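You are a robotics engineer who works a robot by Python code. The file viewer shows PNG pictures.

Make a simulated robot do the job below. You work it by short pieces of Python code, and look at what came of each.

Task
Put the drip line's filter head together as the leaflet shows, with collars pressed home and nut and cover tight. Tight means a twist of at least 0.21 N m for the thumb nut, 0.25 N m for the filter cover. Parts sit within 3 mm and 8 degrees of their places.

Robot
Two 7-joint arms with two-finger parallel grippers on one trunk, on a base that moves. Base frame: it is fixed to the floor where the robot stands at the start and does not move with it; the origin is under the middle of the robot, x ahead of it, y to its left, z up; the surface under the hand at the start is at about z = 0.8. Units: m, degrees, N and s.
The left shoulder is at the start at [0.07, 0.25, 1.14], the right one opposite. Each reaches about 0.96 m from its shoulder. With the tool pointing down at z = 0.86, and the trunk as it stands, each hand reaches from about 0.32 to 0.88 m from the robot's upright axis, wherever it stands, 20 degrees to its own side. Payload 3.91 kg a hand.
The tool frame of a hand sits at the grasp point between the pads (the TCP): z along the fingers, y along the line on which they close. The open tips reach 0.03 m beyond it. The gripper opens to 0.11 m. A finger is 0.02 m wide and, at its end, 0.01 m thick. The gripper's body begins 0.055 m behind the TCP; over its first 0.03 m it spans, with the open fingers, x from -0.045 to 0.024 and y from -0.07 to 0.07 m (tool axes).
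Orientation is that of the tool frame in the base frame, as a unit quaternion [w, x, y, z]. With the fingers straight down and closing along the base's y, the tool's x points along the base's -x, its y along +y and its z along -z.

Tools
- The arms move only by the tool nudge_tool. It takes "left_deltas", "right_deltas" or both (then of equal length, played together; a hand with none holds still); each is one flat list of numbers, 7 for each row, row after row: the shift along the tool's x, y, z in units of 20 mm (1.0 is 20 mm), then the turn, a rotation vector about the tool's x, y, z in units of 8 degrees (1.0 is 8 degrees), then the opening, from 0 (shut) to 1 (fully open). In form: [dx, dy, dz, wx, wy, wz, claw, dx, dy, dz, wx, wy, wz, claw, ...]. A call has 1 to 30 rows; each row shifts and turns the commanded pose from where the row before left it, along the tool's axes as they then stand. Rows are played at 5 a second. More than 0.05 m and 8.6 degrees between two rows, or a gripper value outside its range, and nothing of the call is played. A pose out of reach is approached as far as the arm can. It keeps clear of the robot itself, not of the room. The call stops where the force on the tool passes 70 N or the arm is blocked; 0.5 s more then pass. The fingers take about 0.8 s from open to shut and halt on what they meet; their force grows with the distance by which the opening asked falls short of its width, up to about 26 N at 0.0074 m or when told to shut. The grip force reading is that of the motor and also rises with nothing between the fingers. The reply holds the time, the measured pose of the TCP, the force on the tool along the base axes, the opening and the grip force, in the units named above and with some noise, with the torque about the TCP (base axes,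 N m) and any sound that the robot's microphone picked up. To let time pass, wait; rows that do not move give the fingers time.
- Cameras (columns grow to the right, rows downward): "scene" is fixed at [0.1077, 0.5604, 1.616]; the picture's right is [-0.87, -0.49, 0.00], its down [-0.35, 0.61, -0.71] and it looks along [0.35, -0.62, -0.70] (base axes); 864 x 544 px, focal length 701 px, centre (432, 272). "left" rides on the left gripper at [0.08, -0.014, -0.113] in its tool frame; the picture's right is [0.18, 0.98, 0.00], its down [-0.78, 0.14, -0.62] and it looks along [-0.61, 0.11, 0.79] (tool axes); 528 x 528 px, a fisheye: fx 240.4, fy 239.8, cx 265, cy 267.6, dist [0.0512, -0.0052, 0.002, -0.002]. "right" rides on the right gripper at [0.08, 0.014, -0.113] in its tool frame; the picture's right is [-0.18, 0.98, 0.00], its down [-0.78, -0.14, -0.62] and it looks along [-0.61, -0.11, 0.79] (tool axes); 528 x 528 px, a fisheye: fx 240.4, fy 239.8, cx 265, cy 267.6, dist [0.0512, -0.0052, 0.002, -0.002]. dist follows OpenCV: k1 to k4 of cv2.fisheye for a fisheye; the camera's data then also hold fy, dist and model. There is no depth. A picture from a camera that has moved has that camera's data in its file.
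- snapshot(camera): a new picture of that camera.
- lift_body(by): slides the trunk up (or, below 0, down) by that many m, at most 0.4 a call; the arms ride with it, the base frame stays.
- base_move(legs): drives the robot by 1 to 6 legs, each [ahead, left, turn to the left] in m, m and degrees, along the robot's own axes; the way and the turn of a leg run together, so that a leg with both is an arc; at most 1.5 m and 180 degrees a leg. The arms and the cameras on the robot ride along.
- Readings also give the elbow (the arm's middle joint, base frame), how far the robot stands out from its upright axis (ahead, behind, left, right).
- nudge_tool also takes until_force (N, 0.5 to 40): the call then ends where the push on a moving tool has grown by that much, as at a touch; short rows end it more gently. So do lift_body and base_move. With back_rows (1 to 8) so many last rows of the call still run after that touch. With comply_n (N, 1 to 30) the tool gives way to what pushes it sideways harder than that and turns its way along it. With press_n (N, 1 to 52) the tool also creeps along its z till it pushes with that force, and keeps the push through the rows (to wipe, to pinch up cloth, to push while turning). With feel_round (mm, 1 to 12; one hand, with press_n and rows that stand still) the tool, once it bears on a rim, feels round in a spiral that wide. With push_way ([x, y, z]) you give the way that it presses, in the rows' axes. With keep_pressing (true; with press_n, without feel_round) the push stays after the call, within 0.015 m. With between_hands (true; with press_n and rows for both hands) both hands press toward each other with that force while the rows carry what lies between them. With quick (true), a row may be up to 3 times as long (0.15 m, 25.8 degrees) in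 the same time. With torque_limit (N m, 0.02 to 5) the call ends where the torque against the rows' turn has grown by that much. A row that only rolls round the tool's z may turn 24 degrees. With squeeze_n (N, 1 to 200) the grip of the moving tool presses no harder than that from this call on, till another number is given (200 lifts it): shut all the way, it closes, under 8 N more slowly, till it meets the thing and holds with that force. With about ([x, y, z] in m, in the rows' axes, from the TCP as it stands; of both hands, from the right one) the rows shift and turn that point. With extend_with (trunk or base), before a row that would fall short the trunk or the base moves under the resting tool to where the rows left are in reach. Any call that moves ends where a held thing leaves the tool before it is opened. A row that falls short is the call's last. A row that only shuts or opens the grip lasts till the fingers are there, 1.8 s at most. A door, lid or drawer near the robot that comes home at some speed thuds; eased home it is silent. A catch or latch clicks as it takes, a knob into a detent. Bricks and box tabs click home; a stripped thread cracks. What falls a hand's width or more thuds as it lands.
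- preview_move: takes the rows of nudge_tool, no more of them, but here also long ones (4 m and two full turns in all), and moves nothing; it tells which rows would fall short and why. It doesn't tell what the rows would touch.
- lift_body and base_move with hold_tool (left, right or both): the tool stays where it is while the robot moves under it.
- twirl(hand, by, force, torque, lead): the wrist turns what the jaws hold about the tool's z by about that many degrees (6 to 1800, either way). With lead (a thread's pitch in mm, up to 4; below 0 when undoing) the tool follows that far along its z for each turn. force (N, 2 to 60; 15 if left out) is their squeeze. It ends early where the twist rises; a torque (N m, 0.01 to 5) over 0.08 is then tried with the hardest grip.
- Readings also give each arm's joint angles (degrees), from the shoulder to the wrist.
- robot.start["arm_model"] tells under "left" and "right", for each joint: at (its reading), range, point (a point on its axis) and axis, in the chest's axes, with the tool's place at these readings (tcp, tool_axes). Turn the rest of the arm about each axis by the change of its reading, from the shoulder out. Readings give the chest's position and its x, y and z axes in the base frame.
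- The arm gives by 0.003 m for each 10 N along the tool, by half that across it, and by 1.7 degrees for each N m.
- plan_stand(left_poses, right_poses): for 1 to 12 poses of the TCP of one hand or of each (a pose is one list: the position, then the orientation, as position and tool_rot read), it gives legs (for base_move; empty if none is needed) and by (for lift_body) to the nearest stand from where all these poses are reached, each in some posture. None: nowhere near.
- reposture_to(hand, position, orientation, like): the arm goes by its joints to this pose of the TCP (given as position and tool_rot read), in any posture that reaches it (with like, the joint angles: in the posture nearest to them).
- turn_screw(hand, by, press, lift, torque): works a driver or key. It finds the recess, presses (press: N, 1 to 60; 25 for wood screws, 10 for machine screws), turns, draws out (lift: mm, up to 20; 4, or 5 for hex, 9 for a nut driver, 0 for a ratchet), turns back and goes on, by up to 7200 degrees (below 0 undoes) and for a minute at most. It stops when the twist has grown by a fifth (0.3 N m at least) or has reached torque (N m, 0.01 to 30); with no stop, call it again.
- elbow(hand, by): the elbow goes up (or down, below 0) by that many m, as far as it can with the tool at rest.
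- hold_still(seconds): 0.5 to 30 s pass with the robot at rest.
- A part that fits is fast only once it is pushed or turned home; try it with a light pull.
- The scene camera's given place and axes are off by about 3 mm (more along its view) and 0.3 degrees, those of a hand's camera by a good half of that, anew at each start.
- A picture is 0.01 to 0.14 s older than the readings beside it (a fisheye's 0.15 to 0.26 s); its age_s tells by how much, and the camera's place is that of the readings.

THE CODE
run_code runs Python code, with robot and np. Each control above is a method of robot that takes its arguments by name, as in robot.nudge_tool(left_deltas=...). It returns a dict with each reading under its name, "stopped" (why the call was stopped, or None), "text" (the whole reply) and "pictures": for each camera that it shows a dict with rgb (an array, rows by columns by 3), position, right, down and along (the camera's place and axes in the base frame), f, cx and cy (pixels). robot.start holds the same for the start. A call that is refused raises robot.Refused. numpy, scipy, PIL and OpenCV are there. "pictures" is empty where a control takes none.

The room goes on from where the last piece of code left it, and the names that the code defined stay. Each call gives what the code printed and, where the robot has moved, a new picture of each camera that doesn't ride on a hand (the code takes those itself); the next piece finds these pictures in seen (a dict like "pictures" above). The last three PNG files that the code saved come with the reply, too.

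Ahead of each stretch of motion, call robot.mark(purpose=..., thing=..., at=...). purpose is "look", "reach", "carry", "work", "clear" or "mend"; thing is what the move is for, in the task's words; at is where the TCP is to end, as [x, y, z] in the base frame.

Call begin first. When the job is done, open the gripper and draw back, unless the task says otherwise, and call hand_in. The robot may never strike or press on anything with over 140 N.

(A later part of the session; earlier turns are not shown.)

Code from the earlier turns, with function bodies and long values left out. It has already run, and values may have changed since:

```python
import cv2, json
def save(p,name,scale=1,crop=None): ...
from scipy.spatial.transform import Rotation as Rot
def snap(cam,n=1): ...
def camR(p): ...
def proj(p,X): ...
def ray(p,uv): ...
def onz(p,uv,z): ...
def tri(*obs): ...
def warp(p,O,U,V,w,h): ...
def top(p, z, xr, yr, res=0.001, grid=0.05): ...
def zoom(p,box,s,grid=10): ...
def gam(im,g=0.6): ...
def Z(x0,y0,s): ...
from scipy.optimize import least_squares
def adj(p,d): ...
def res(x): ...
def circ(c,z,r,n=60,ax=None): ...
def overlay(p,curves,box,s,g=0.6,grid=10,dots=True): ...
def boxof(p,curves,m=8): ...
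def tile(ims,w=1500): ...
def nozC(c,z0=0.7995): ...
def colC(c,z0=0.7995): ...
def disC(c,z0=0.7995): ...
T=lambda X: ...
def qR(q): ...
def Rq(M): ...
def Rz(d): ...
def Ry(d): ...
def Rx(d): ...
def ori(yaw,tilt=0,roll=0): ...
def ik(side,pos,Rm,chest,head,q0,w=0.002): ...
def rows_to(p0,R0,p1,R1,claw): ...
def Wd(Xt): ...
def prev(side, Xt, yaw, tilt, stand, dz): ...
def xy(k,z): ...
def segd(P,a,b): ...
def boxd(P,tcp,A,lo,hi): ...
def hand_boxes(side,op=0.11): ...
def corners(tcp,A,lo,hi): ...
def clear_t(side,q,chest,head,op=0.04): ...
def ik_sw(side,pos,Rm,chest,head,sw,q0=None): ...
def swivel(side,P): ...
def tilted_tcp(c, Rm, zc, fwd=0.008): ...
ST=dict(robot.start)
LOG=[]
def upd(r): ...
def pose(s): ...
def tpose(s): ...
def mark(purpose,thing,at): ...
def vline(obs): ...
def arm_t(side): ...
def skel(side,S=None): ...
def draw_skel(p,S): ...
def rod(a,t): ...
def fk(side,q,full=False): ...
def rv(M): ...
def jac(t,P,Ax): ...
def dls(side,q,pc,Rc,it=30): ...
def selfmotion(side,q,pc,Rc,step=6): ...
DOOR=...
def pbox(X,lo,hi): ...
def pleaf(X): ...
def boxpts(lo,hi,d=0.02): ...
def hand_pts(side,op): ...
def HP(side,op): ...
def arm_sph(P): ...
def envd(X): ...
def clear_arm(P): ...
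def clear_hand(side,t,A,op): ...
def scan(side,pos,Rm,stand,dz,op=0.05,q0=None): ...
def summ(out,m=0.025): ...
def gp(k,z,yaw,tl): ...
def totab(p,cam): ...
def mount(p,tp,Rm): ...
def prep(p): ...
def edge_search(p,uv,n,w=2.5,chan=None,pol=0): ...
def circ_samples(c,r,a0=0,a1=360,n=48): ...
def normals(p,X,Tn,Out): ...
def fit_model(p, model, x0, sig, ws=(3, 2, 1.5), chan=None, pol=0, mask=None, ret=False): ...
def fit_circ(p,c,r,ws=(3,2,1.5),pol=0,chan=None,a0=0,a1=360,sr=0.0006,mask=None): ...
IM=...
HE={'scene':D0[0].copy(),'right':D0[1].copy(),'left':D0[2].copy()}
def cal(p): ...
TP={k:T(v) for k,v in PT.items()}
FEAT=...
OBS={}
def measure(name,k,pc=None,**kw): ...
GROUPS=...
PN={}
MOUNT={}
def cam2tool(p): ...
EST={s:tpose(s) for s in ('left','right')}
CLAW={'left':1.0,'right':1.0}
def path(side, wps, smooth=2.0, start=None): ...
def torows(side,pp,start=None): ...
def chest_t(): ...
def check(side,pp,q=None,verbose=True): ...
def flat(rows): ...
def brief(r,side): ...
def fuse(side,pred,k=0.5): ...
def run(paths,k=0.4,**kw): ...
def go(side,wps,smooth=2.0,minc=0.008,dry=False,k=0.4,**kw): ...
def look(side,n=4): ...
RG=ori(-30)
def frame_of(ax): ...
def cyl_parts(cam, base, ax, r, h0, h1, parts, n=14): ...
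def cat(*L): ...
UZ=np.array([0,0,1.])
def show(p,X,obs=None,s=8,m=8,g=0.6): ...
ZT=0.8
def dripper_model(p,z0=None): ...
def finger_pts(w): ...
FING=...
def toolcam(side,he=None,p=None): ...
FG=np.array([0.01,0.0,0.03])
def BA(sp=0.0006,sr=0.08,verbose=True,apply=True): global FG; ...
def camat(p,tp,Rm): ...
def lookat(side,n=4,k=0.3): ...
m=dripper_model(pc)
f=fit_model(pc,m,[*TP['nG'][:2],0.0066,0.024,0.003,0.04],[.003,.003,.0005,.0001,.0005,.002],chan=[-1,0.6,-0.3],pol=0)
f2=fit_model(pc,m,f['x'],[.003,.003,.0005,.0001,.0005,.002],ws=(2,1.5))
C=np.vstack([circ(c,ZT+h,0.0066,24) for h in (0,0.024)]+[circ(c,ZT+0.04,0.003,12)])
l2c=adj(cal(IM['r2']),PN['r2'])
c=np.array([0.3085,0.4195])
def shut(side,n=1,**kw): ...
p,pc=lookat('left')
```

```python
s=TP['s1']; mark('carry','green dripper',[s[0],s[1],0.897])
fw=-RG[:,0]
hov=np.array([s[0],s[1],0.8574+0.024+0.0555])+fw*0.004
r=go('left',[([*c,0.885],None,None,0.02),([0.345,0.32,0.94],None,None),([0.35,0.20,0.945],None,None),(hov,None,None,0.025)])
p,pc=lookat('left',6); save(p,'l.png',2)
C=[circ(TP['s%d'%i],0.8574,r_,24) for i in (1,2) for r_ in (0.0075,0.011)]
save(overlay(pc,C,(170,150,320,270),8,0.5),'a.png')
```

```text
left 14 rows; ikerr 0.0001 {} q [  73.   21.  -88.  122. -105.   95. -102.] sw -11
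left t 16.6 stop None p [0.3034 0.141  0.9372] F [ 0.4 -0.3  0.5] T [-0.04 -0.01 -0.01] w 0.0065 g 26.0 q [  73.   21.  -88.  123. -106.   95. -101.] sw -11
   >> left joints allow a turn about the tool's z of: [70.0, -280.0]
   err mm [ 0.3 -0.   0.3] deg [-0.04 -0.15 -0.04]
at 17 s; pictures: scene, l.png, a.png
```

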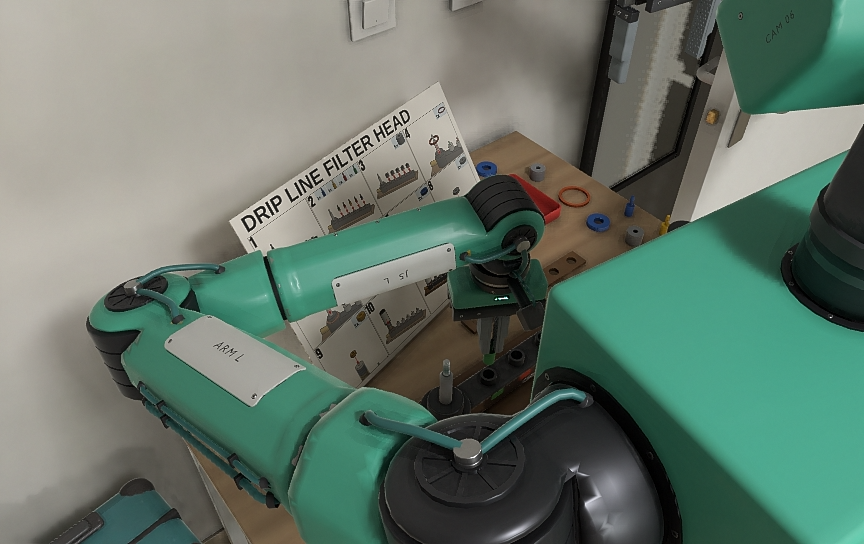

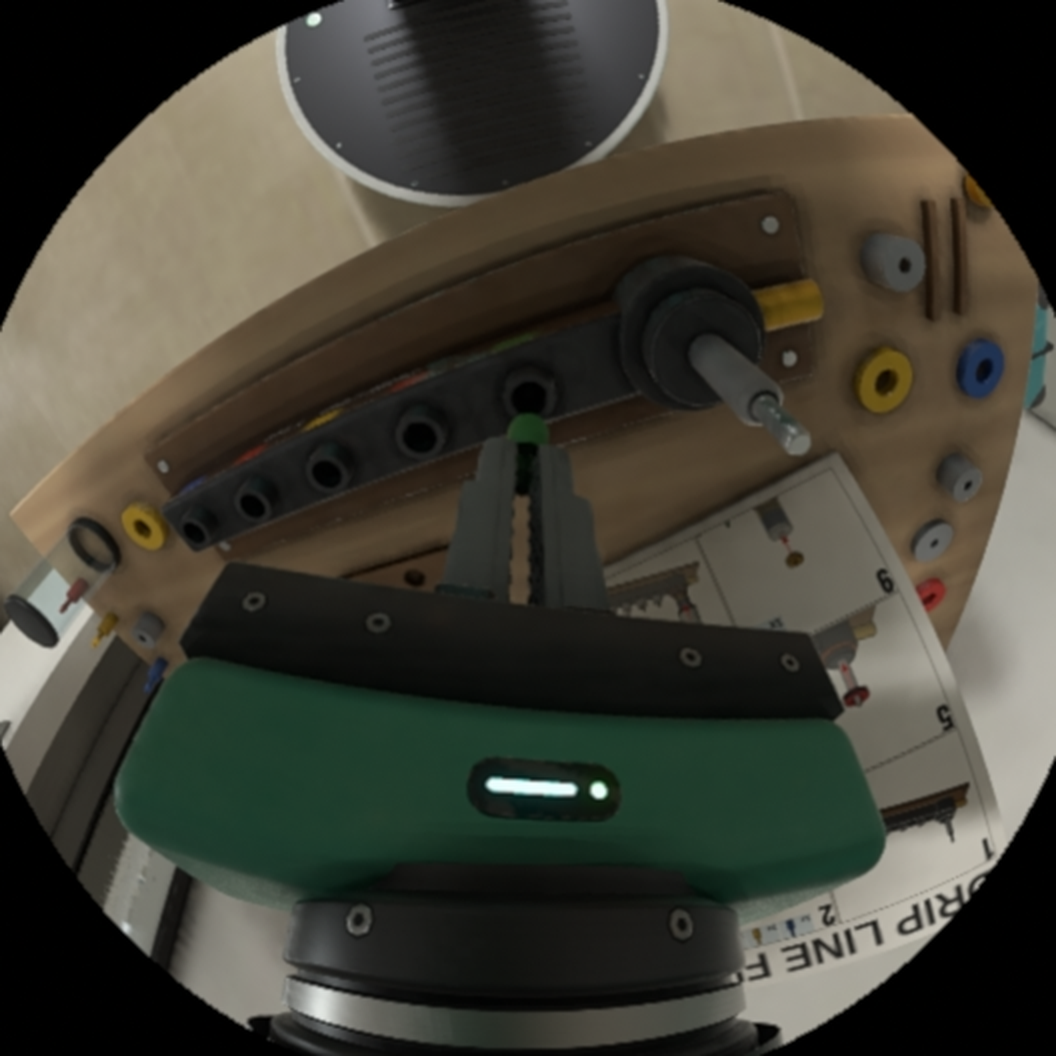

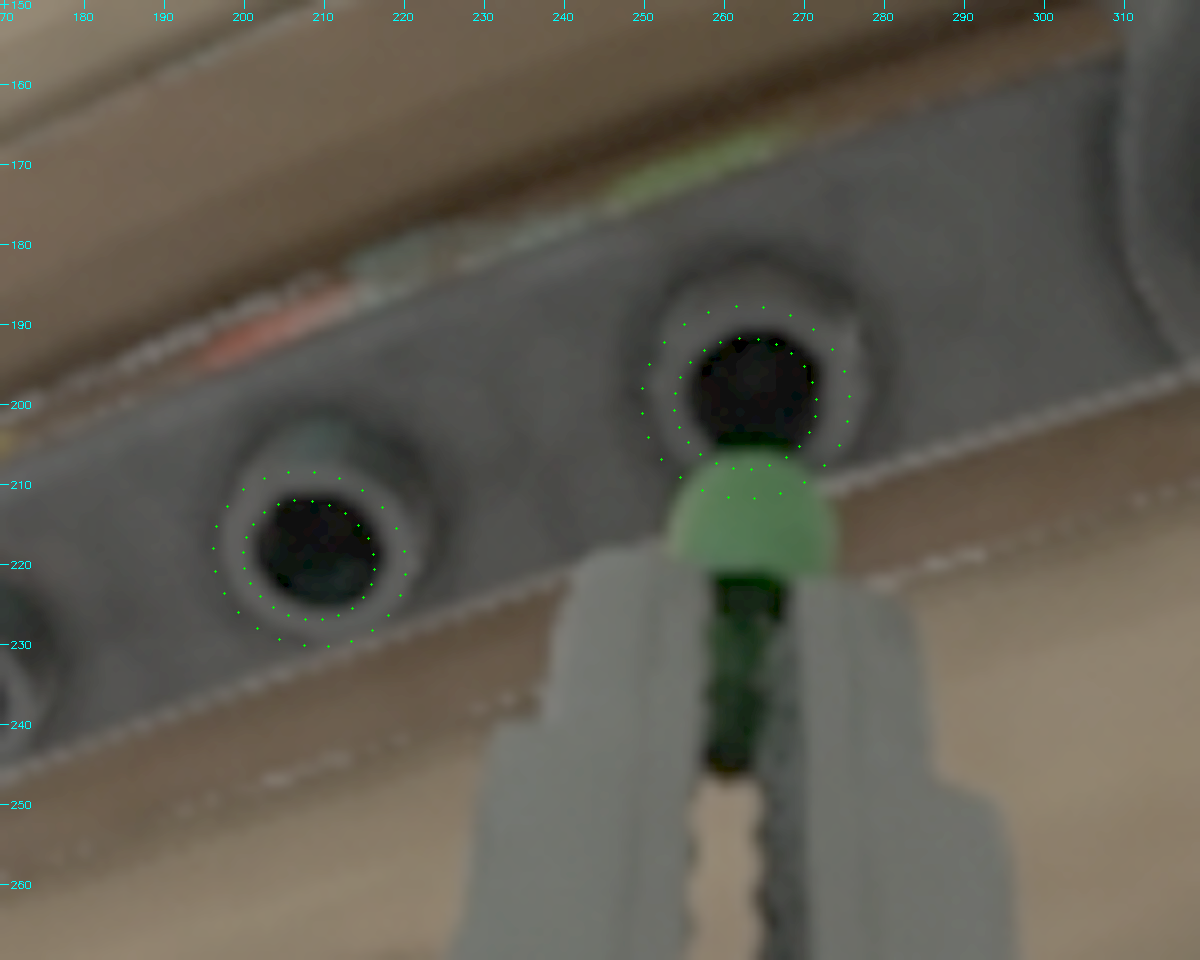

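```python
nm=p['name']
def notfinger(uv,X): return np.ones(len(uv))
for k in ('s2','s3','s4','s5','scrA','scrB','scrC','cL1','cL2','yL','bL','plate'):
    f=measure(nm,k,pc,ws=(3,2,1.5)); print(k,f['x'],round(f['rms'],2))
def maskbox(x0,y0,x1,y1): return lambda uv,X:1.0-((uv[:,0]>x0)&(uv[:,0]<x1)&(uv[:,1]>y0)&(uv[:,1]<y1))
f=fit_circ(pc,TP['s1'],0.007,pol=1,mask=maskbox(250,203,280,230)); print(f['x']); OBS[(nm,'s1')]=(proj(pc,[*f['x'][:2],TP['s1'][2]]),0.15)
BA()
pm=adj(cal(p),PN[nm]); print(TP['s1'],TP['s5'])
tc=toolcam('left',p=p); prep(p); tc['F']=p['F']
def held_dripper(tc,ax0):
    cam=tc['position']
    def m(x):
        ax=ax0+np.array([x[4],x[5],0]); ax/=np.linalg.norm(ax); b=x[:3]
        return cat(cyl_parts(cam,b,ax,x[3],0,0.010,'sb',12),cyl_parts(cam,b,ax,0.0033,0.03,x[6],'t',8))
    return m
m=held_dripper(tc,np.array([0,0,-1.]))
f=fit_model(tc,m,[0,0,0.0555,0.007,0,0,0.04],[.003,.002,.0001,.0006,.01,.01,.002],ws=(3,2,1.5)); print(f['x'],f['rms'])
sc=cal(totab(snap('scene',6),'scene'))
def toolpose(pm):
    tc=toolcam(pm['cam']); Rm=camR(pm).T@camR(tc); return pm['position']-Rm@tc['position'],Rm
tp,Rm=toolpose(pm); print(tp,EST['left'][0],np.degrees(rv(Rm@RG.T)))
b=tp+Rm@f['x'][:3]; print('dripper bottom',b)
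C=np.vstack([circ(b,b[2]+h,0.007,24) for h in (0,0.024)]+[circ(TP['s1'],0.8574,0.007,24)])
save(tile([show(tc,m(f['x'])[0],f['obs'],14),show(sc,C,None,14)]),'a.png')
```

```text
s2 [0.299  0.0927 0.0074] 0.12
s3 [0.2989 0.0408 0.0073] 0.08
s4 [ 0.2988 -0.011   0.0071] 0.07
s5 [ 0.2987 -0.0628  0.0071] 0.1
scrA [0.3352 0.2799 0.0043] 0.13
scrB [0.2632 0.2799 0.0042] 0.11
scrC [ 0.2626 -0.0994  0.0043] 0.11
cL1 [0.294  0.3523 0.0037] 0.15
cL2 [0.4594 0.4231 0.0034] 0.06
yL [0.3679 0.3483 0.0083] 0.21
bL [0.3771 0.4359 0.008 ] 0.21
plate [0.526  0.4153 0.0038] 0.07
[0.2989 0.1446 0.0074]
cost 46.28834458150419 fing [0.0097 0.0005 0.0293] 0.7561961919101918
l0 med res 0.10 max 0.22 [ 0.03 -0.07 -0.63] [-0.03  0.02  0.03]
l1 med res 0.07 max 0.17 [ 0.28 -0.06 -0.03] [-0.01 -0.01 -0.03]
l10 med res 0.06 max 0.16 [1.19 0.06 0.39] [ 0.01 -0.08  0.01]
l12 med res 0.07 max 0.21 [-0.04  0.44  0.89] [0.01 0.04 0.16]
l2 med res 0.09 max 0.68 [-0.38  0.05  0.01] [ 0.02 -0.01 -0.05]
r0 med res 0.07 max 0.30 [-0.01 -0.48  0.15] [-0.03  0.02 -0.04]
r1 med res 0.08 max 0.22 [ 0.84 -0.19 -0.15] [-0.06 -0.02  0.02]
r2 med res 0.10 max 0.94 [-0.48  0.5  -0.52] [0.04 0.01 0.05]
s0 med res 0.05 max 0.27 [-0.  0.  0.] [-0.  0.  0.]
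scene [-4.75  3.84  4.29] [-0.164  0.008  0.225]
right [0.72 1.96 0.25] [-0.162  0.023 -0.024]
left [ 2.44 -0.54  2.26] [-0.111 -0.03  -0.196]
[0.2993 0.1431 0.8576] [ 0.2993 -0.0647  0.8576]
[ 0.0012  0.0015  0.0555  0.008   0.0002 -0.0154  0.0399] 0.21144686678734406
[0.303  0.1394 0.9376] [0.3029 0.1406 0.9373] [ 0.0019 -0.1349  0.0235]
dripper bottom [0.3029 0.1413 0.8821]
at 17 s; pictures: a.png
```

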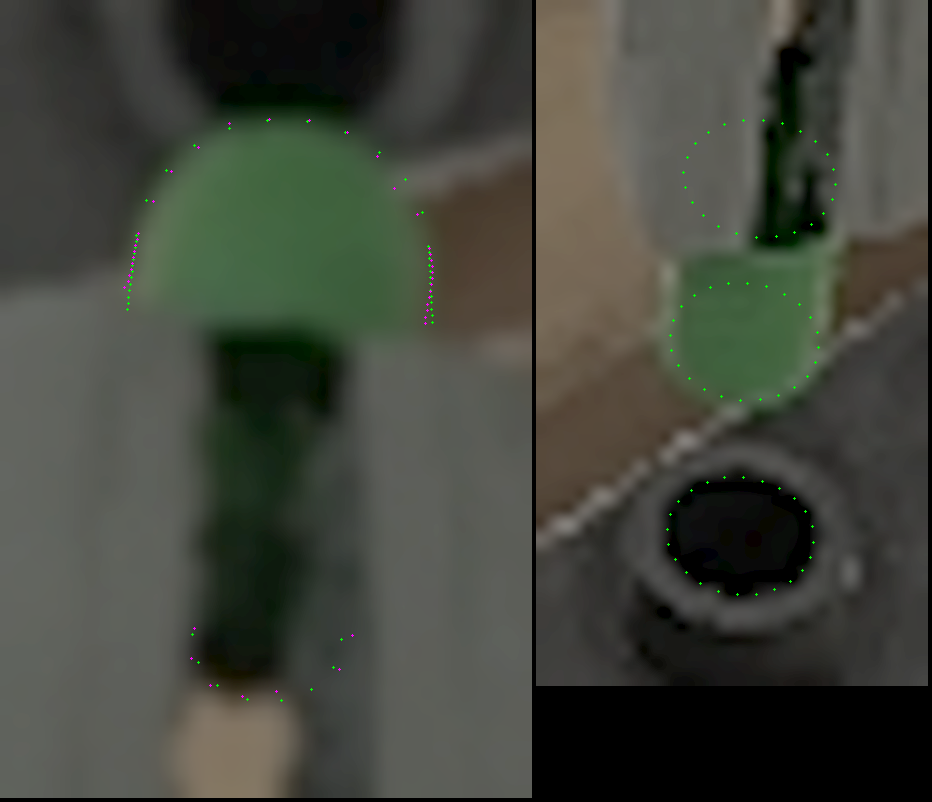

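```python
def luma(rgb): return rgb.astype(np.float32)@np.array([0.299,0.587,0.114],np.float32)
def zl(p,box,s,lo=None,hi=None):
    Y=luma(p['rgb']); sub=Y[box[1]:box[3],box[0]:box[2]]; lo=sub.min() if lo is None else lo; hi=sub.max() if hi is None else hi
    q={'rgb':np.repeat(np.clip((Y-lo)/(hi-lo)*255,0,255).astype(np.uint8)[...,None],3,-1)}; return zoom(q,box,s,5)
pA=IM['l11']; pB=IM['l12']
ims=[]
for q in (pA,pB):
    im=zl(q,(240,195,290,255),14).copy()
    X=np.vstack([np.array([[0,0,z] for z in np.linspace(0.015,0.0555,9)]),cyl_parts(tc['position'],np.array([0,0,0.0555]),-UZ,0.0072,0,0.012,'sb',10)[0],np.array([[0.0097,sg*0.0038,z] for sg in (1,-1) for z in np.linspace(0.005,0.0293,6)])])
    for u in (proj(tc,X)-[240,195]+0.5)*14: cv2.circle(im,(int(u[0]),int(u[1])),2,(255,0,0),-1)
    ims.append(im)
save(tile(ims),'a.png')
print(luma(pB['rgb'])[216,250:278].round()); print(luma(pA['rgb'])[216,250:278].round()); print(pA['rgb'][216,250:278].T)
```

```text
[27. 26. 28. 40. 56. 56. 52. 50. 49. 48. 47. 45. 45. 44. 43. 42. 41. 40.
 39. 38. 39. 40. 42. 42. 37. 28. 26. 27.]
[25. 25. 29. 37. 49. 53. 54. 54. 56. 57. 57. 57. 55. 54. 53. 54. 53. 52.
 51. 50. 48. 48. 49. 51. 55. 56. 58. 61.]
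[[31 30 32 38 45 45 42 40 40 40 40 40 38 38 38 38 38 37 37 37 37 39 44 51
  60 64 66 70]
 [24 24 29 39 53 60 62 64 66 68 69 68 66 66 64 65 64 63 62 60 57 56 55 55
  56 56 57 59]
 [14 14 18 25 36 41 41 42 43 44 44 42 39 37 35 35 34 33 32 30 28 28 30 33
  37 39 41 44]]
at 17 s; pictures: a.png
```

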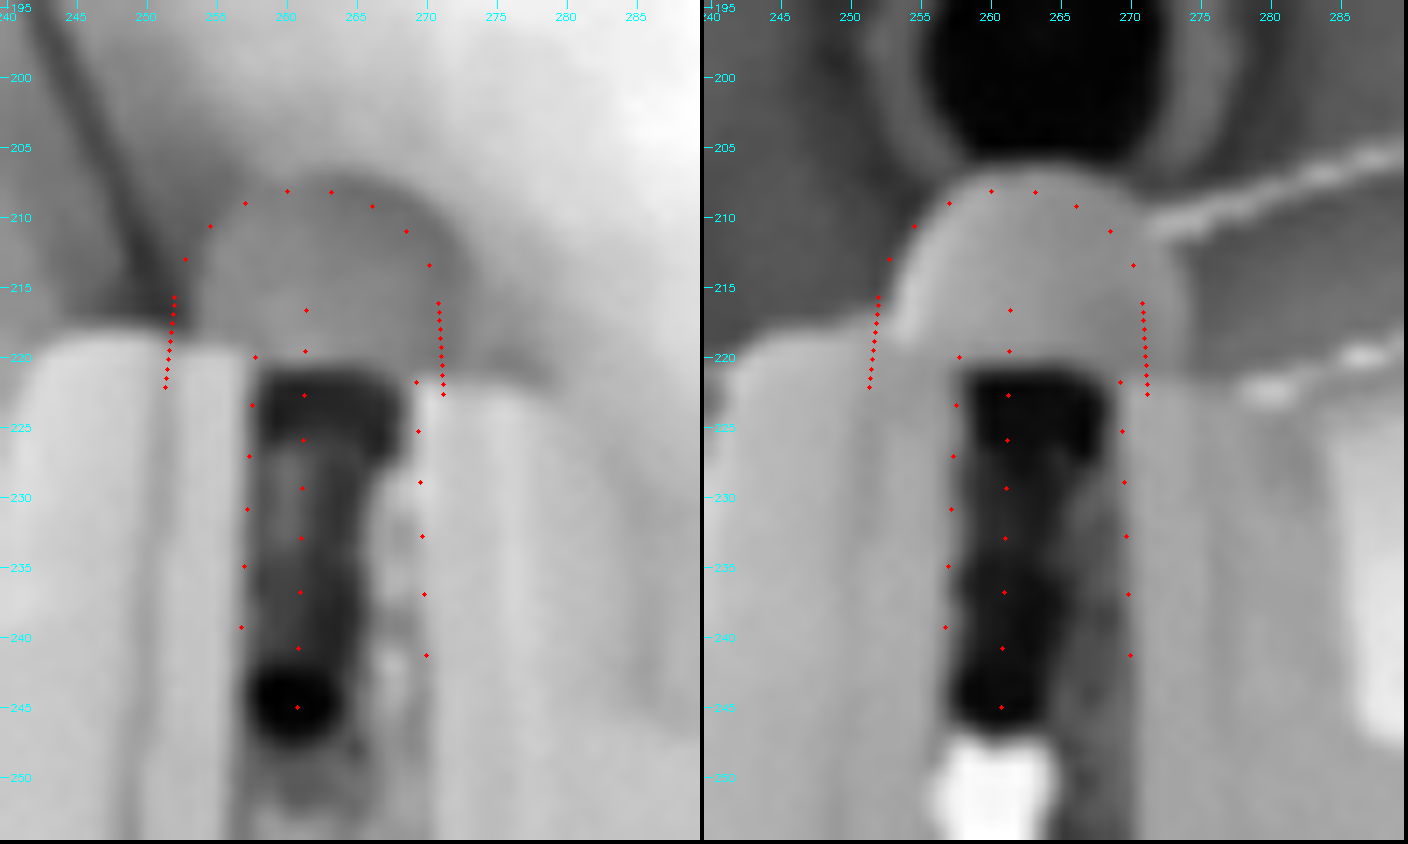

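```python
import matplotlib; matplotlib.use('Agg'); import matplotlib.pyplot as plt
def radprof(p,c,rs,a0=0,a1=360):
    Y=luma(p['rgb']); out=[]
    for r_ in rs:
        uv=proj(p,circ_samples(c,r_,a0,a1)[0]).astype(np.float32); out.append(cv2.remap(Y,uv[:,0:1],uv[:,1:2],cv2.INTER_CUBIC).mean())
    return np.array(out)
fig,ax=plt.subplots(2,2,figsize=(14,10)); rs=np.linspace(0.003,0.015,61)
for k in ('s2','s3'):
    ax[0,0].plot(rs*1000,radprof(pm,TP[k],rs),label=k)
    ax[0,0].plot(rs*1000,radprof(cal(IM['s0']),TP[k],rs),label='scene'+k)
    ax[0,0].plot(rs*1000,radprof(adj(cal(IM['r0']),PN['r0']),TP[k],rs),label='r0'+k)
ax[0,0].legend(); ax[0,0].grid()
def crossprof(p,b,h0,h1,ys):
    v=p['position']-b; v[2]=0; v/=np.linalg.norm(v); w=np.cross(UZ,v); X=b+np.linspace(h0,h1,8)[:,None,None]*UZ+ys[None,:,None]*w; uv=proj(p,X).astype(np.float32)
    return cv2.remap(p['rgb'].astype(np.float32),uv[...,0],uv[...,1],cv2.INTER_CUBIC).mean(0)
ys=np.linspace(-0.013,0.013,105)
for a,(pp,bb,h0,h1) in zip((ax[0,1],ax[1,0],ax[1,1]),((pm,b,0.001,0.006),(sc,b,0.002,0.008),(cal(IM['s0']),np.r_[TP['nB'][:2],0.8],0.004,0.016))):
    v=crossprof(pp,bb,h0,h1,ys)
    for i,cn in enumerate('rgb'): a.plot(ys*1000,v[:,i],cn)
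    a.plot(ys*1000,luma(v),'k'); a.grid()
plt.tight_layout(); plt.savefig('a.png',dpi=90)
```

```text
Traceback (most recent call last):
  File "code33", line 2, in <module>
    import matplotlib; matplotlib.use('Agg'); import matplotlib.pyplot as plt
    ^^^^^^^^^^^^^^^^^
ModuleNotFoundError: No module named 'matplotlib'
at 17 s; pictures: none, as the robot has not moved
```

```python
def radprof(p,c,rs,a0=0,a1=360):
    Y=luma(p['rgb']); out=[]
    for r_ in rs:
        uv=proj(p,circ_samples(c,r_,a0,a1)[0]).astype(np.float32); out.append(cv2.remap(Y,uv[:,0:1].copy(),uv[:,1:2].copy(),cv2.INTER_CUBIC).mean())
    return np.array(out)
np.set_printoptions(linewidth=220)
rs=np.arange(0.005,0.0135,0.0005); print((rs*1000))
for k in ('s2','s3'):
    print(k,radprof(pm,TP[k],rs).round(1)); print(' sc',radprof(cal(IM['s0']),TP[k],rs).round(1)); print(' r0',radprof(adj(cal(IM['r0']),PN['r0']),TP[k],rs).round(1))
def crossprof(p,b,h0,h1,ys):
    v=p['position']-b; v[2]=0; v/=np.linalg.norm(v); w=np.cross(UZ,v); X=b+np.linspace(h0,h1,8)[:,None,None]*UZ+ys[None,:,None]*w; uv=proj(p,X).astype(np.float32)
    return cv2.remap(p['rgb'].astype(np.float32),uv[...,0].copy(),uv[...,1].copy(),cv2.INTER_CUBIC).mean(0)
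ys=np.arange(-0.011,0.0111,0.001); print(ys*1000)
for (pp,bb,h0,h1) in ((pm,b,0.001,0.004),(sc,b,0.002,0.008),(cal(IM['s0']),np.r_[TP['nB'][:2],0.8],0.004,0.016),(cal(IM['s0']),np.r_[TP['nR1'][:2],0.8],0.004,0.016)):
    v=crossprof(pp,bb,h0,h1,ys); print(luma(v).round()); print('  R',v[:,0].round())
```

```text
[ 5.   5.5  6.   6.5  7.   7.5  8.   8.5  9.   9.5 10.  10.5 11.  11.5 12.  12.5 13. ]
s2 [ 2.2  2.1  2.3  3.9  8.7 15.9 23.5 29.3 32.8 33.8 33.2 31.  27.8 24.6 22.8 22.3 22.5]
 sc [ 1.8  0.2 -1.4 -1.1  3.5 12.7 24.1 33.1 36.8 36.1 34.3 32.8 31.3 29.6 27.9 26.5 25.7]
 r0 [ 2.6  2.3  2.9  5.1  9.5 15.1 21.1 26.  28.9 29.7 28.8 27.1 25.1 23.5 22.4 21.9 22.1]
s3 [ 2.4  2.2  2.6  5.1 10.1 17.3 24.5 30.  33.  33.8 33.3 31.7 29.5 27.5 26.2 25.6 25.5]
 sc [ 0.6 -0.5 -1.8 -1.5  3.  12.3 23.7 32.9 37.2 36.8 34.3 31.3 28.3 26.  24.6 23.8 23.2]
 r0 [ 1.2  0.9  1.   2.7  6.9 13.3 20.3 26.4 30.2 31.5 30.6 28.5 25.7 23.  20.9 20.  20.1]
[-11. -10.  -9.  -8.  -7.  -6.  -5.  -4.  -3.  -2.  -1.   0.   1.   2.   3.   4.   5.   6.   7.   8.   9.  10.  11.]
[30. 28. 27. 34. 41. 40. 38. 38. 38. 40. 42. 44. 45. 46. 47. 49. 49. 52. 58. 48. 38. 36. 31.]
  R [39. 37. 33. 35. 35. 28. 24. 24. 24. 25. 26. 28. 29. 30. 31. 33. 34. 40. 50. 46. 38. 37. 31.]
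[56. 53. 49. 61. 62. 41. 38. 39. 39. 39. 40. 40. 41. 43. 44. 45. 47. 53. 62. 35. 27. 38. 34.]
  R [66. 63. 56. 62. 57. 33. 27. 26. 26. 26. 26. 26. 27. 28. 28. 30. 33. 42. 56. 35. 31. 43. 38.]
[57. 53. 53. 57. 57. 44. 29. 27. 31. 34. 35. 37. 41. 44. 45. 45. 44. 41. 42. 52. 65. 70. 69.]
  R [67. 63. 62. 64. 61. 43. 24. 18. 20. 21. 22. 23. 26. 28. 29. 30. 29. 29. 33. 49. 67. 77. 79.]
[58. 57. 57. 54. 55. 48. 37. 36. 37. 38. 38. 39. 39. 41. 44. 45. 41. 37. 39. 48. 55. 55. 54.]
  R [69. 68. 68. 68. 73. 72. 67. 70. 74. 76. 77. 78. 79. 80. 83. 83. 79. 73. 71. 73. 74. 70. 67.]
at 17 s; pictures: none, as the robot has not moved
```

```python
EST['left']=(tp,Rm); OFF=f['x'][:3].copy()
def tcp_for(part,Rm,off): return np.array(part)-Rm@off
s=TP['s1']
r=go('left',[(tcp_for([s[0],s[1],0.870],RG,OFF),RG,None,0.015),(tcp_for([s[0],s[1],0.861],RG,OFF),RG,None,0.01)],smooth=1.0,k=0.15)
p=look('left',6)
def localize(p,keys,est,sp=0.0012,sr=0.12,masks=None,verbose=True):
    # camera pose from known round landmarks
    pc=camat(p,*est); obs=[]
    for k in keys:
        r_,pol=FEAT[k]; f=fit_circ(pc,TP[k],r_,ws=(3,2,1.5),pol=pol if pol else 1,mask=(masks or {}).get(k))
        if f is None or f['rms']>0.45 or f['n']<15: continue
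        obs.append((k,proj(pc,[*f['x'][:2],TP[k][2]])))
    X=np.array([TP[k] for k,_ in obs]); UV=np.array([u for _,u in obs])
    def pose_(x): return est[0]+x[:3],Rot.from_rotvec(x[3:]).as_matrix()@est[1]
    fn=lambda x:np.r_[((proj(camat(p,*pose_(x)),X)-UV)/0.15).ravel(),x[:3]/sp,x[3:]/np.radians(sr)]
    o=least_squares(fn,np.zeros(6),loss='soft_l1',x_scale=1e-3)
    e=np.linalg.norm(o.fun[:-6].reshape(-1,2),axis=1)*0.15
    for (k,u),ee in zip(obs,e):
        if ee<0.5: OBS[(p['name'],k)]=(u,0.15 if k[0] in 'sc' else 0.3)
    if verbose: print('loc d',(o.x[:3]*1000).round(2),np.degrees(o.x[3:]).round(2),{k:round(float(v),2) for (k,_),v in zip(obs,e)})
    return pose_(o.x)
for i in range(1,6): FEAT['s%d'%i]=(0.0074,1)
for k in ('scrA','scrB','scrC'): FEAT[k]=(0.0043,-1)
e=localize(p,['s2','s3','s4','s5','scrA','scrB','cL1'],EST['left']); EST['left']=e
pc=camat(p,*e); print('bottom',e[0]+e[1]@OFF,s)
save(overlay(pc,[circ(s,s[2],0.0077,24),circ(s,s[2],0.0113,24)],(235,185,295,255),12,0.5),'a.png')
```

```text
left 3 rows; ikerr 0.0002 {} q [  71.   21.  -90.  122. -108.   94. -102.] sw -11
left t 17.6 stop None p [0.2989 0.1432 0.9166] F [ 0.5 -0.   0.5] T [ 0.01 -0.02  0.  ] w 0.0065 g 26.3 q [  71.   21.  -90.  123. -108.   94. -101.] sw -11
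   >> left joints allow a turn about the tool's z of: [70.0, -280.0]
   err mm [-0.7  2.   0.1] deg [ 0.11 -0.12 -0.01]
loc d [-0.46  1.43  0.9 ] [ 0.01 -0.    0.03] {'s2': 0.04, 's3': 0.05, 's4': 0.12, 's5': 0.09, 'scrA': 0.08, 'scrB': 0.14, 'cL1': 0.07}
bottom [0.2987 0.1449 0.8619] [0.2993 0.1431 0.8576]
at 18 s; pictures: scene, a.png
```

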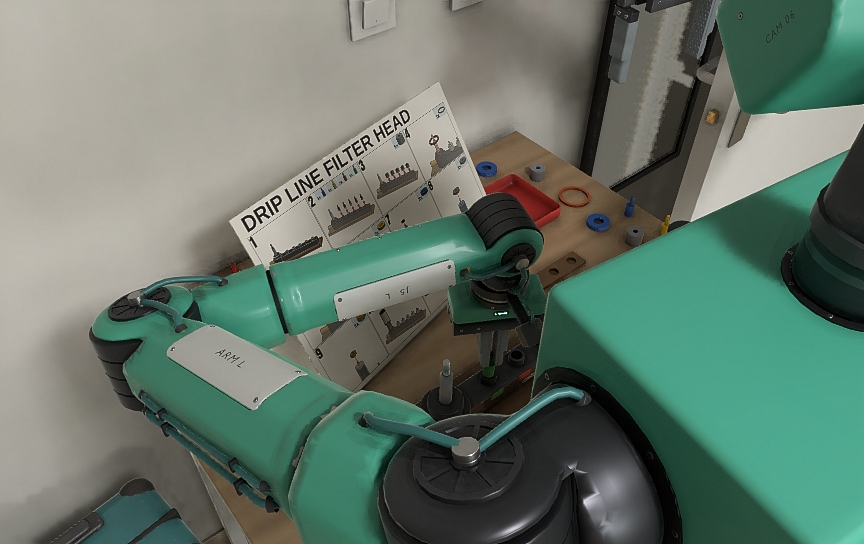

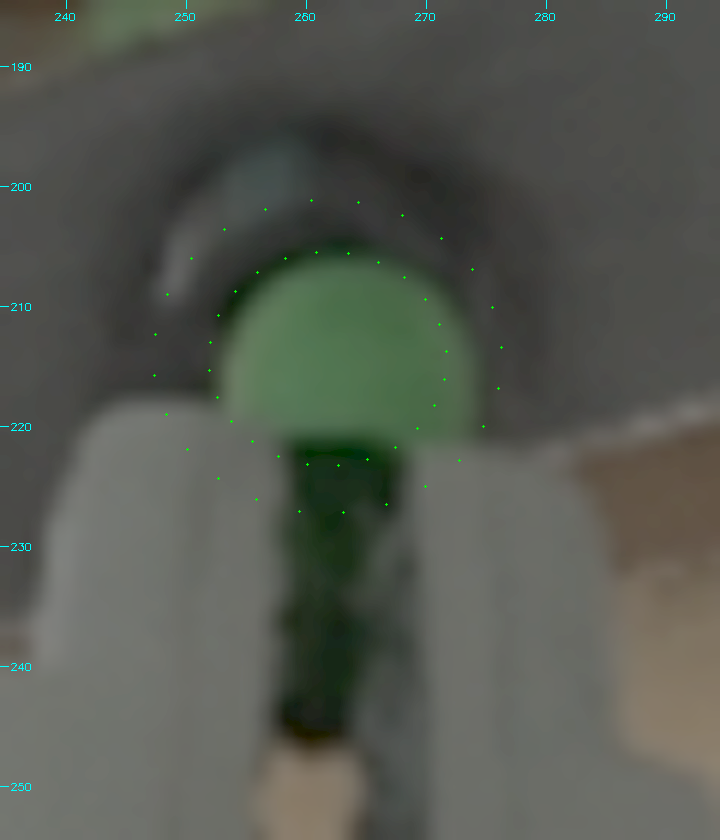

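```python
r=upd(robot.hold_still(seconds=0.5)); brief(r,'left'); print(ST['chest position'],[l['chest position'] for l in LOG[-5:]])
p=look('left',6); print(cam2tool(p)[0])
e=localize(p,['s2','s3','s4','s5','scrA','scrB','cL1'],EST['left']); print('bottom',e[0]+e[1]@OFF,s)
```

```text
left t 18.1 stop None p [0.2989 0.1431 0.9167] F [ 0.4  0.4 -1. ] T [-0.    0.01  0.01] w 0.0065 g 25.9 q [  71.   21.  -90.  123. -109.   94. -101.] sw -11
[-0.0037, 0.2027, 1.2107] [[-0.005, 0.2042, 1.2105], [-0.0049, 0.2042, 1.2105], [-0.0037, 0.2027, 1.2107], [-0.0037, 0.2027, 1.2107], [-0.0037, 0.2027, 1.2107]]
[0.2988 0.1413 0.9177]
loc d [ 0.23 -0.23 -0.61] [-0.01 -0.03  0.01] {'s2': 0.05, 's3': 0.05, 's4': 0.07, 's5': 0.06, 'scrA': 0.14, 'scrB': 0.17, 'cL1': 0.1}
bottom [0.299  0.1446 0.8613] [0.2993 0.1431 0.8576]
at 18 s; pictures: scene
```

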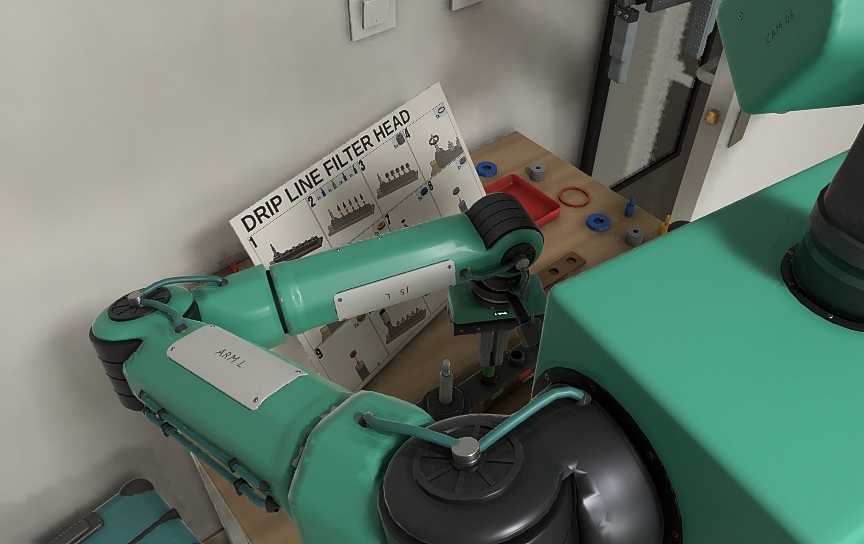

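```python
EST['left']=e
def line(side,pts,step=0.004):
    # straight guarded rows through TCP points, orientation kept
    p,Rm=EST[side]; out=[]
    for q in pts:
        q=np.array(q,float); n=max(1,int(np.ceil(np.linalg.norm(q-p)/step-1e-6)))
        out+=[(p+(q-p)*(i+1)/n,Rm,CLAW[side]) for i in range(n)]; p=q
    return out
Rm=e[1]
pp=line('left',[tcp_for([s[0],s[1],0.8603],Rm,OFF),tcp_for([s[0],s[1],0.8590],Rm,OFF),tcp_for([s[0],s[1],0.835],Rm,OFF)],0.003)
r=run({'left':pp},until_force=3.0)
p=look('left',6); e=localize(p,['s2','s3','s4','s5','scrA','scrB','cL1'],EST['left']); print('bottom',e[0]+e[1]@OFF,s)
pc=camat(p,*e); save(overlay(pc,[circ(s,s[2],0.0077,24),circ(s,s[2],0.0113,24)],(235,185,295,255),12,0.5),'a.png')
```

```text
left t 20.3 stop stopped in row 8 (left hand): the force on the tool changed by as much as was asked; the commanded pose now lies on the row's line, as far along as the tool got p [0.299  0.1417 0.9025] F [-0.2 -1.6  0.4] T [-0.03  0.01  0.  ] w 0.006 g 25.6 q [  70.   21.  -91.  122. -110.   93. -102.] sw -11
   >> left joints allow a turn about the tool's z of: [70.0, -280.0]
   >> stopped in row 8 (left hand): the force on the tool changed by as much as was asked; the commanded pose now lies on the row's line, as far along as the tool got
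loc d [ 0.94 -0.01 -0.64] [-0.03  0.03  0.08] {'s2': 0.02, 's3': 0.06, 's4': 0.18, 's5': 0.08, 'scrA': 0.02, 'scrB': 0.12, 'cL1': 0.11}
bottom [0.2998 0.1436 0.8464] [0.2993 0.1431 0.8576]
at 20 s; pictures: scene, a.png
```

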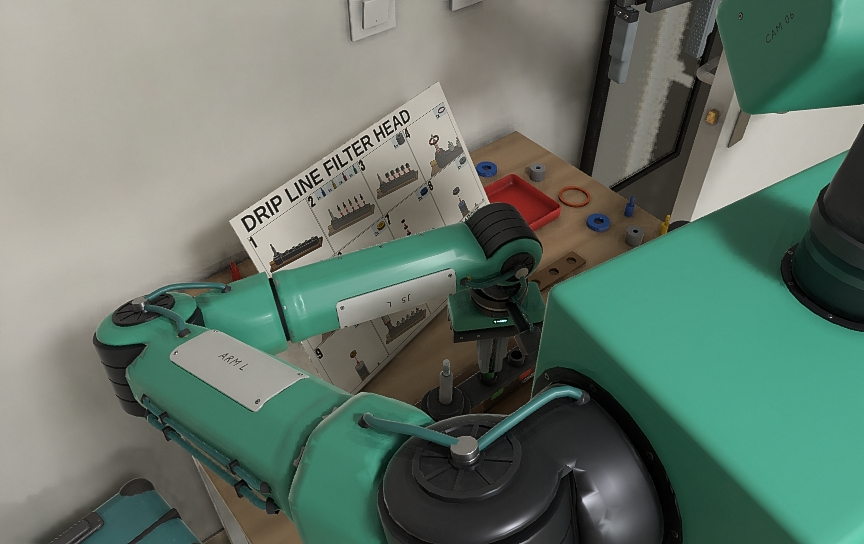

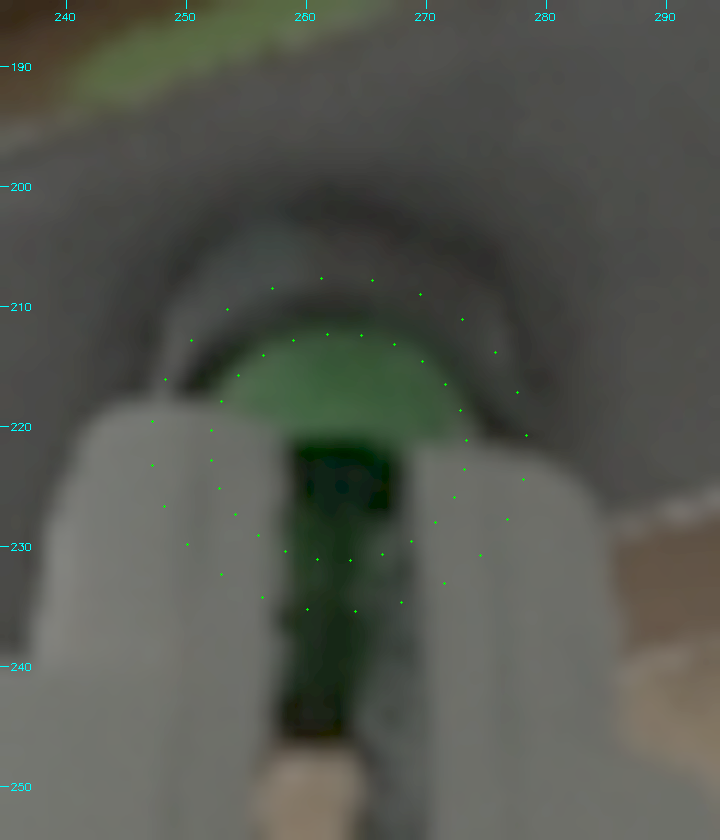

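```python
EST['left']=e
def press(side,n,force,**kw):
    r=upd(robot.nudge_tool(**{side+'_deltas':([0.]*6+[CLAW[side]])*n},press_n=force,**kw)); brief(r,side); fuse(side,None); return r
r=press('left',4,6)
p=look('left',6); e=localize(p,['s2','s3','s4','s5','scrA','scrB','cL1'],EST['left']); print('bottom',e[0]+e[1]@OFF,s)
pc=camat(p,*e); save(overlay(pc,[circ(s,s[2],0.0077,24),circ(s,s[2],0.0113,24)],(235,185,295,255),12,0.5),'a.png')
```

```text
left t 21.2 stop None p [0.2988 0.1414 0.9023] F [ 1.8 -0.3  6.7] T [-0.03 -0.06 -0.04] w 0.006 g 26.5 q [  70.   21.  -91.  122. -111.   93. -102.] sw -11
   >> left joints allow a turn about the tool's z of: [70.0, -280.0]
loc d [ 0.8   0.01 -0.52] [-0.26  0.02  0.15] {'s2': 0.09, 's3': 0.03, 's4': 0.15, 's5': 0.07, 'scrA': 0.02, 'scrB': 0.15, 'cL1': 0.07}
bottom [0.2996 0.1433 0.8463] [0.2993 0.1431 0.8576]
at 21 s; pictures: scene, a.png
```

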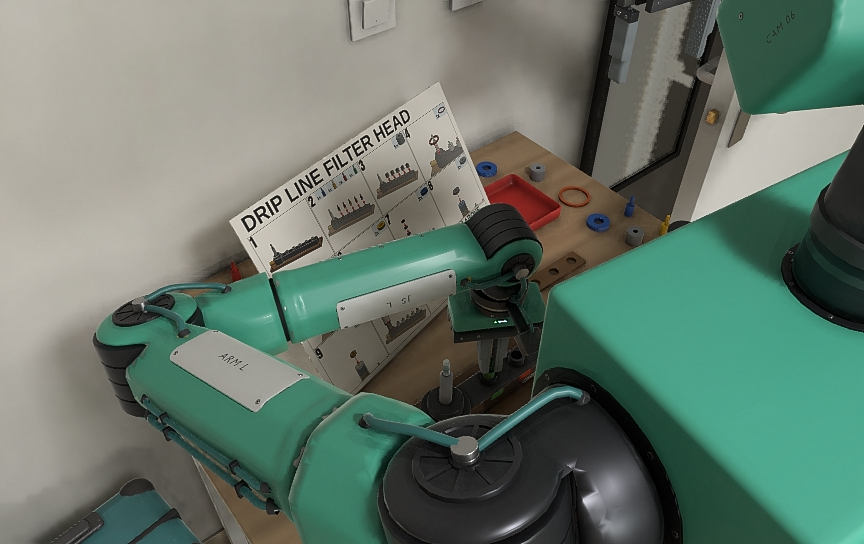

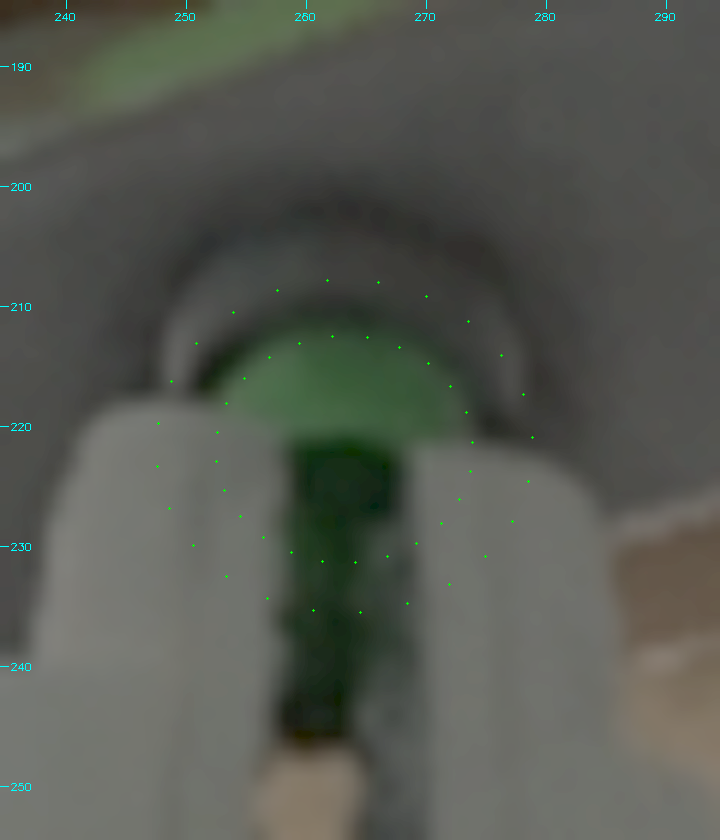

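```python
EST['left']=e
SPX=np.array([0.2993,0.2176])
OB={'spindle':(SPX,0.008,0.9435),'fbase':(SPX,0.034,0.869),'cover':(TP['cover'][:2],0.03,0.89)}
def pcyl(X,c,r,h): return np.hypot(np.maximum(np.linalg.norm(X[:,:2]-c,axis=1)-r,0),np.maximum(X[:,2]-h,0))
def envd(X):
    d=dict(door=np.min([pbox(X,*b) for b in DOOR],0),leaf=pleaf(X),wall=0.761-X[:,0],mani=pbox(X,np.array([0.28,-0.09,0.8]),np.array([0.32,0.2,0.846])))
    for k,v in OB.items(): d[k]=pcyl(X,*v)
    return d
def endq(side,pp,q):
    c,Cx=chest_t()
    for p,Rm,cl in pp: q,e=dls(side,q,Cx.T@(p-c),Cx.T@Rm)
    return q
for yaw,tl in ((-30,45),(-35,48),(-38,50)):
    RT=ori(yaw,tl); g=tilted_tcp(TP['nR1'],RT,0.8252,0.003); hd=Rz(yaw)[:,0]
    pre=g-hd*0.035+[0,0,0.035]
    wps=[(None,None,0.022,0.01),(EST['left'][0]+[0,0,0.03],None,None,0.02),([0.33,0.20,1.01],ori(-30,5),None),([0.41,0.41,0.99],ori(-32,20),None),([0.56,0.43,0.93],ori(yaw,tl-5),None),(pre,RT,None,0.025),(g,RT,None,0.015)]
    pp=path('left',wps); print(yaw,tl,g); check('left',pp); print(robot.preview_move(left_deltas=flat(torows('left',pp)[:30]))['text'][:300])
    qg=endq('left',pp,np.array(ST['left_joint angles']))
    for k,y2 in (('s2',0),('s2',-20),('s4',-20),('s4',-50),('s4',-65)):
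        R2=ori(y2,tl); g2=tilted_tcp(TP[k],R2,0.871,0.003)
        p2=path('left',[(pre,RT,0.006,0.02),([0.56,0.43,0.94],RT,None),([0.42,0.41,1.0],RT,None),([0.35,0.2,1.03],ori((yaw+y2)/2,tl),None),(g2+[0,0,0.05],R2,None),(g2,R2,None)],start=(g,RT))
        print('   ',k,y2,end=' '); check('left',p2,qg)
```

```text
-30 45 [0.7152 0.3106 0.8535]
left 29 rows; ikerr 0.0001 {'arm-leaf': (0.012, 24), 'hand-leaf': (0.019, 20), 'hand-wall': (0.011, 28), 'hand-mani': (0.026, 0), 'hand-spindle': (0.015, 0), 'hand-fbase': (0.022, 1)} q [  64.   40.  -81.   79. -129.   36. -151.] sw -5
every row is in reach
    s2 0 left 26 rows; ikerr 0.0193 {'arm-leaf': (0.013, 2), 'arm-spindle': (0.075, 25), 'hand-leaf': (0.016, 5), 'hand-wall': (0.02, 0), 'hand-mani': (0.025, 25), 'hand-spindle': (0.057, 20), 'hand-fbase': (0.077, 25)} q [  76.   -0. -113.  124. -146.  113.  -47.] sw 0
    s2 -20 left 26 rows; ikerr 0.0189 {'arm-leaf': (0.013, 2), 'arm-spindle': (0.058, 25), 'hand-leaf': (0.017, 5), 'hand-wall': (0.02, 0), 'hand-mani': (0.025, 25), 'hand-spindle': (0.041, 25), 'hand-fbase': (0.057, 25)} q [  67.   11. -108.  130. -164.  104.  -74.] sw -10
    s4 -20 left 29 rows; ikerr 0.0188 {'arm-leaf': (0.014, 3), 'arm-spindle': (0.023, 28), 'hand-leaf': (0.018, 5), 'hand-wall': (0.019, 0), 'hand-mani': (0.025, 28), 'hand-spindle': (0.073, 22)} q [  62.   -2. -101.  115. -164.  105.  -81.] sw -18
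    s4 -50 left 28 rows; ikerr 0.0145 {'arm-leaf': (0.013, 2), 'arm-spindle': (0.032, 26), 'hand-leaf': (0.016, 5), 'hand-wall': (0.02, 0), 'hand-mani': (0.025, 27), 'hand-spindle': (0.076, 22)} q [  60.   11.  -97.  122. -164.   79. -108.] sw -19
    s4 -65 left 28 rows; ikerr 0.0104 {'arm-leaf': (0.013, 2), 'arm-spindle': (0.018, 27), 'arm-fbase': (0.077, 27), 'hand-leaf': (0.016, 5), 'hand-wall': (0.02, 0), 'hand-mani': (0.025, 27), 'hand-spindle': (0.06, 22), 'hand-fbase': (0.072, 27)} q [  47.   16.  -83.  122. -158.   71. -138.] sw -33
-35 48 [0.7148 0.3127 0.8527]
left 29 rows; ikerr 0.0001 {'arm-leaf': (0.03, 24), 'hand-leaf': (0.025, 19), 'hand-wall': (0.011, 28), 'hand-mani': (0.026, 0), 'hand-spindle': (0.015, 0), 'hand-fbase': (0.022, 1)} q [  63.   42.  -82.   79. -124.   30. -159.] sw -4
every row is in reach
    s2 0 left 26 rows; ikerr 0.0240 {'arm-leaf': (0.031, 2), 'hand-leaf': (0.026, 5), 'hand-wall': (0.018, 0), 'hand-mani': (0.025, 25), 'hand-spindle': (0.057, 20), 'hand-fbase': (0.077, 25)} q [  78.   -3. -116.  124. -145.  113.  -42.] sw 3
    s2 -20 left 26 rows; ikerr 0.0227 {'arm-leaf': (0.031, 2), 'arm-spindle': (0.063, 25), 'hand-leaf': (0.025, 5), 'hand-wall': (0.018, 0), 'hand-mani': (0.025, 25), 'hand-spindle': (0.042, 25), 'hand-fbase': (0.054, 25)} q [  72.    8. -114.  131. -164.  104.  -67.] sw -3
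    s4 -20 left 29 rows; ikerr 0.0223 {'arm-leaf': (0.031, 2), 'arm-spindle': (0.035, 28), 'hand-leaf': (0.025, 6), 'hand-wall': (0.018, 0), 'hand-mani': (0.025, 28), 'hand-spindle': (0.07, 22)} q [  65.   -3. -105.  116. -164.  104.  -76.] sw -13
    s4 -50 left 28 rows; ikerr 0.0160 {'arm-leaf': (0.031, 2), 'arm-spindle': (0.056, 25), 'hand-leaf': (0.026, 5), 'hand-wall': (0.018, 0), 'hand-mani': (0.025, 27), 'hand-spindle': (0.073, 22)} q [  77.    7. -112.  123. -164.   74.  -88.] sw 1
    s4 -65 left 28 rows; ikerr 0.0107 {'arm-leaf': (0.031, 2), 'arm-spindle': (0.016, 27), 'arm-fbase': (0.072, 27), 'hand-leaf': (0.026, 5), 'hand-wall': (0.018, 0), 'hand-mani': (0.025, 27), 'hand-spindle': (0.053, 22), 'hand-fbase': (0.068, 27)} q [  45.   17.  -83.  123. -162.   68. -138.] sw -35
-38 50 [0.7146 0.3141 0.8521]
left 29 rows; ikerr 0.0001 {'arm-leaf': (0.042, 24), 'hand-leaf': (0.029, 19), 'hand-wall': (0.011, 28), 'hand-mani': (0.026, 0), 'hand-spindle': (0.015, 0), 'hand-fbase': (0.022, 1)} q [  63.   42.  -82.   78. -119.   26. -166.] sw -3
every row is in reach
    s2 0 left 26 rows; ikerr 0.0270 {'arm-leaf': (0.043, 2), 'hand-leaf': (0.03, 6), 'hand-wall': (0.017, 0), 'hand-mani': (0.025, 25), 'hand-spindle': (0.057, 20), 'hand-fbase': (0.077, 25)} q [  80.   -5. -118.  123. -145.  113.  -40.] sw 6
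    s2 -20 left 26 rows; ikerr 0.0245 {'arm-leaf': (0.043, 2), 'arm-spindle': (0.066, 25), 'hand-leaf': (0.03, 6), 'hand-wall': (0.017, 0), 'hand-mani': (0.025, 25), 'hand-spindle': (0.042, 25), 'hand-fbase': (0.052, 25)} q [  75.    6. -117.  131. -164.  104.  -62.] sw 0
    s4 -20 left 29 rows; ikerr 0.0248 {'arm-leaf': (0.043, 2), 'arm-spindle': (0.043, 28), 'hand-leaf': (0.029, 6), 'hand-wall': (0.017, 0), 'hand-mani': (0.025, 28), 'hand-spindle': (0.068, 22)} q [  68.   -4. -108.  116. -164.  104.  -72.] sw -9
    s4 -50 left 28 rows; ikerr 0.0172 {'arm-leaf': (0.043, 2), 'arm-spindle': (0.075, 24), 'hand-leaf': (0.03, 6), 'hand-wall': (0.017, 0), 'hand-mani': (0.025, 27), 'hand-spindle': (0.071, 22)} q [  94.   -4. -127.  123. -164.   69.  -64.] sw 26
    s4 -65 left 28 rows; ikerr 0.0109 {'arm-leaf': (0.043, 2), 'arm-spindle': (0.015, 27), 'arm-fbase': (0.071, 27), 'hand-leaf': (0.03, 6), 'hand-wall': (0.017, 0), 'hand-mani': (0.025, 27), 'hand-spindle': (0.049, 22), 'hand-fbase': (0.065, 27)} q [  45.   18.  -83.  123. -164.   66. -137.] sw -34
at 21 s; pictures: scene
```

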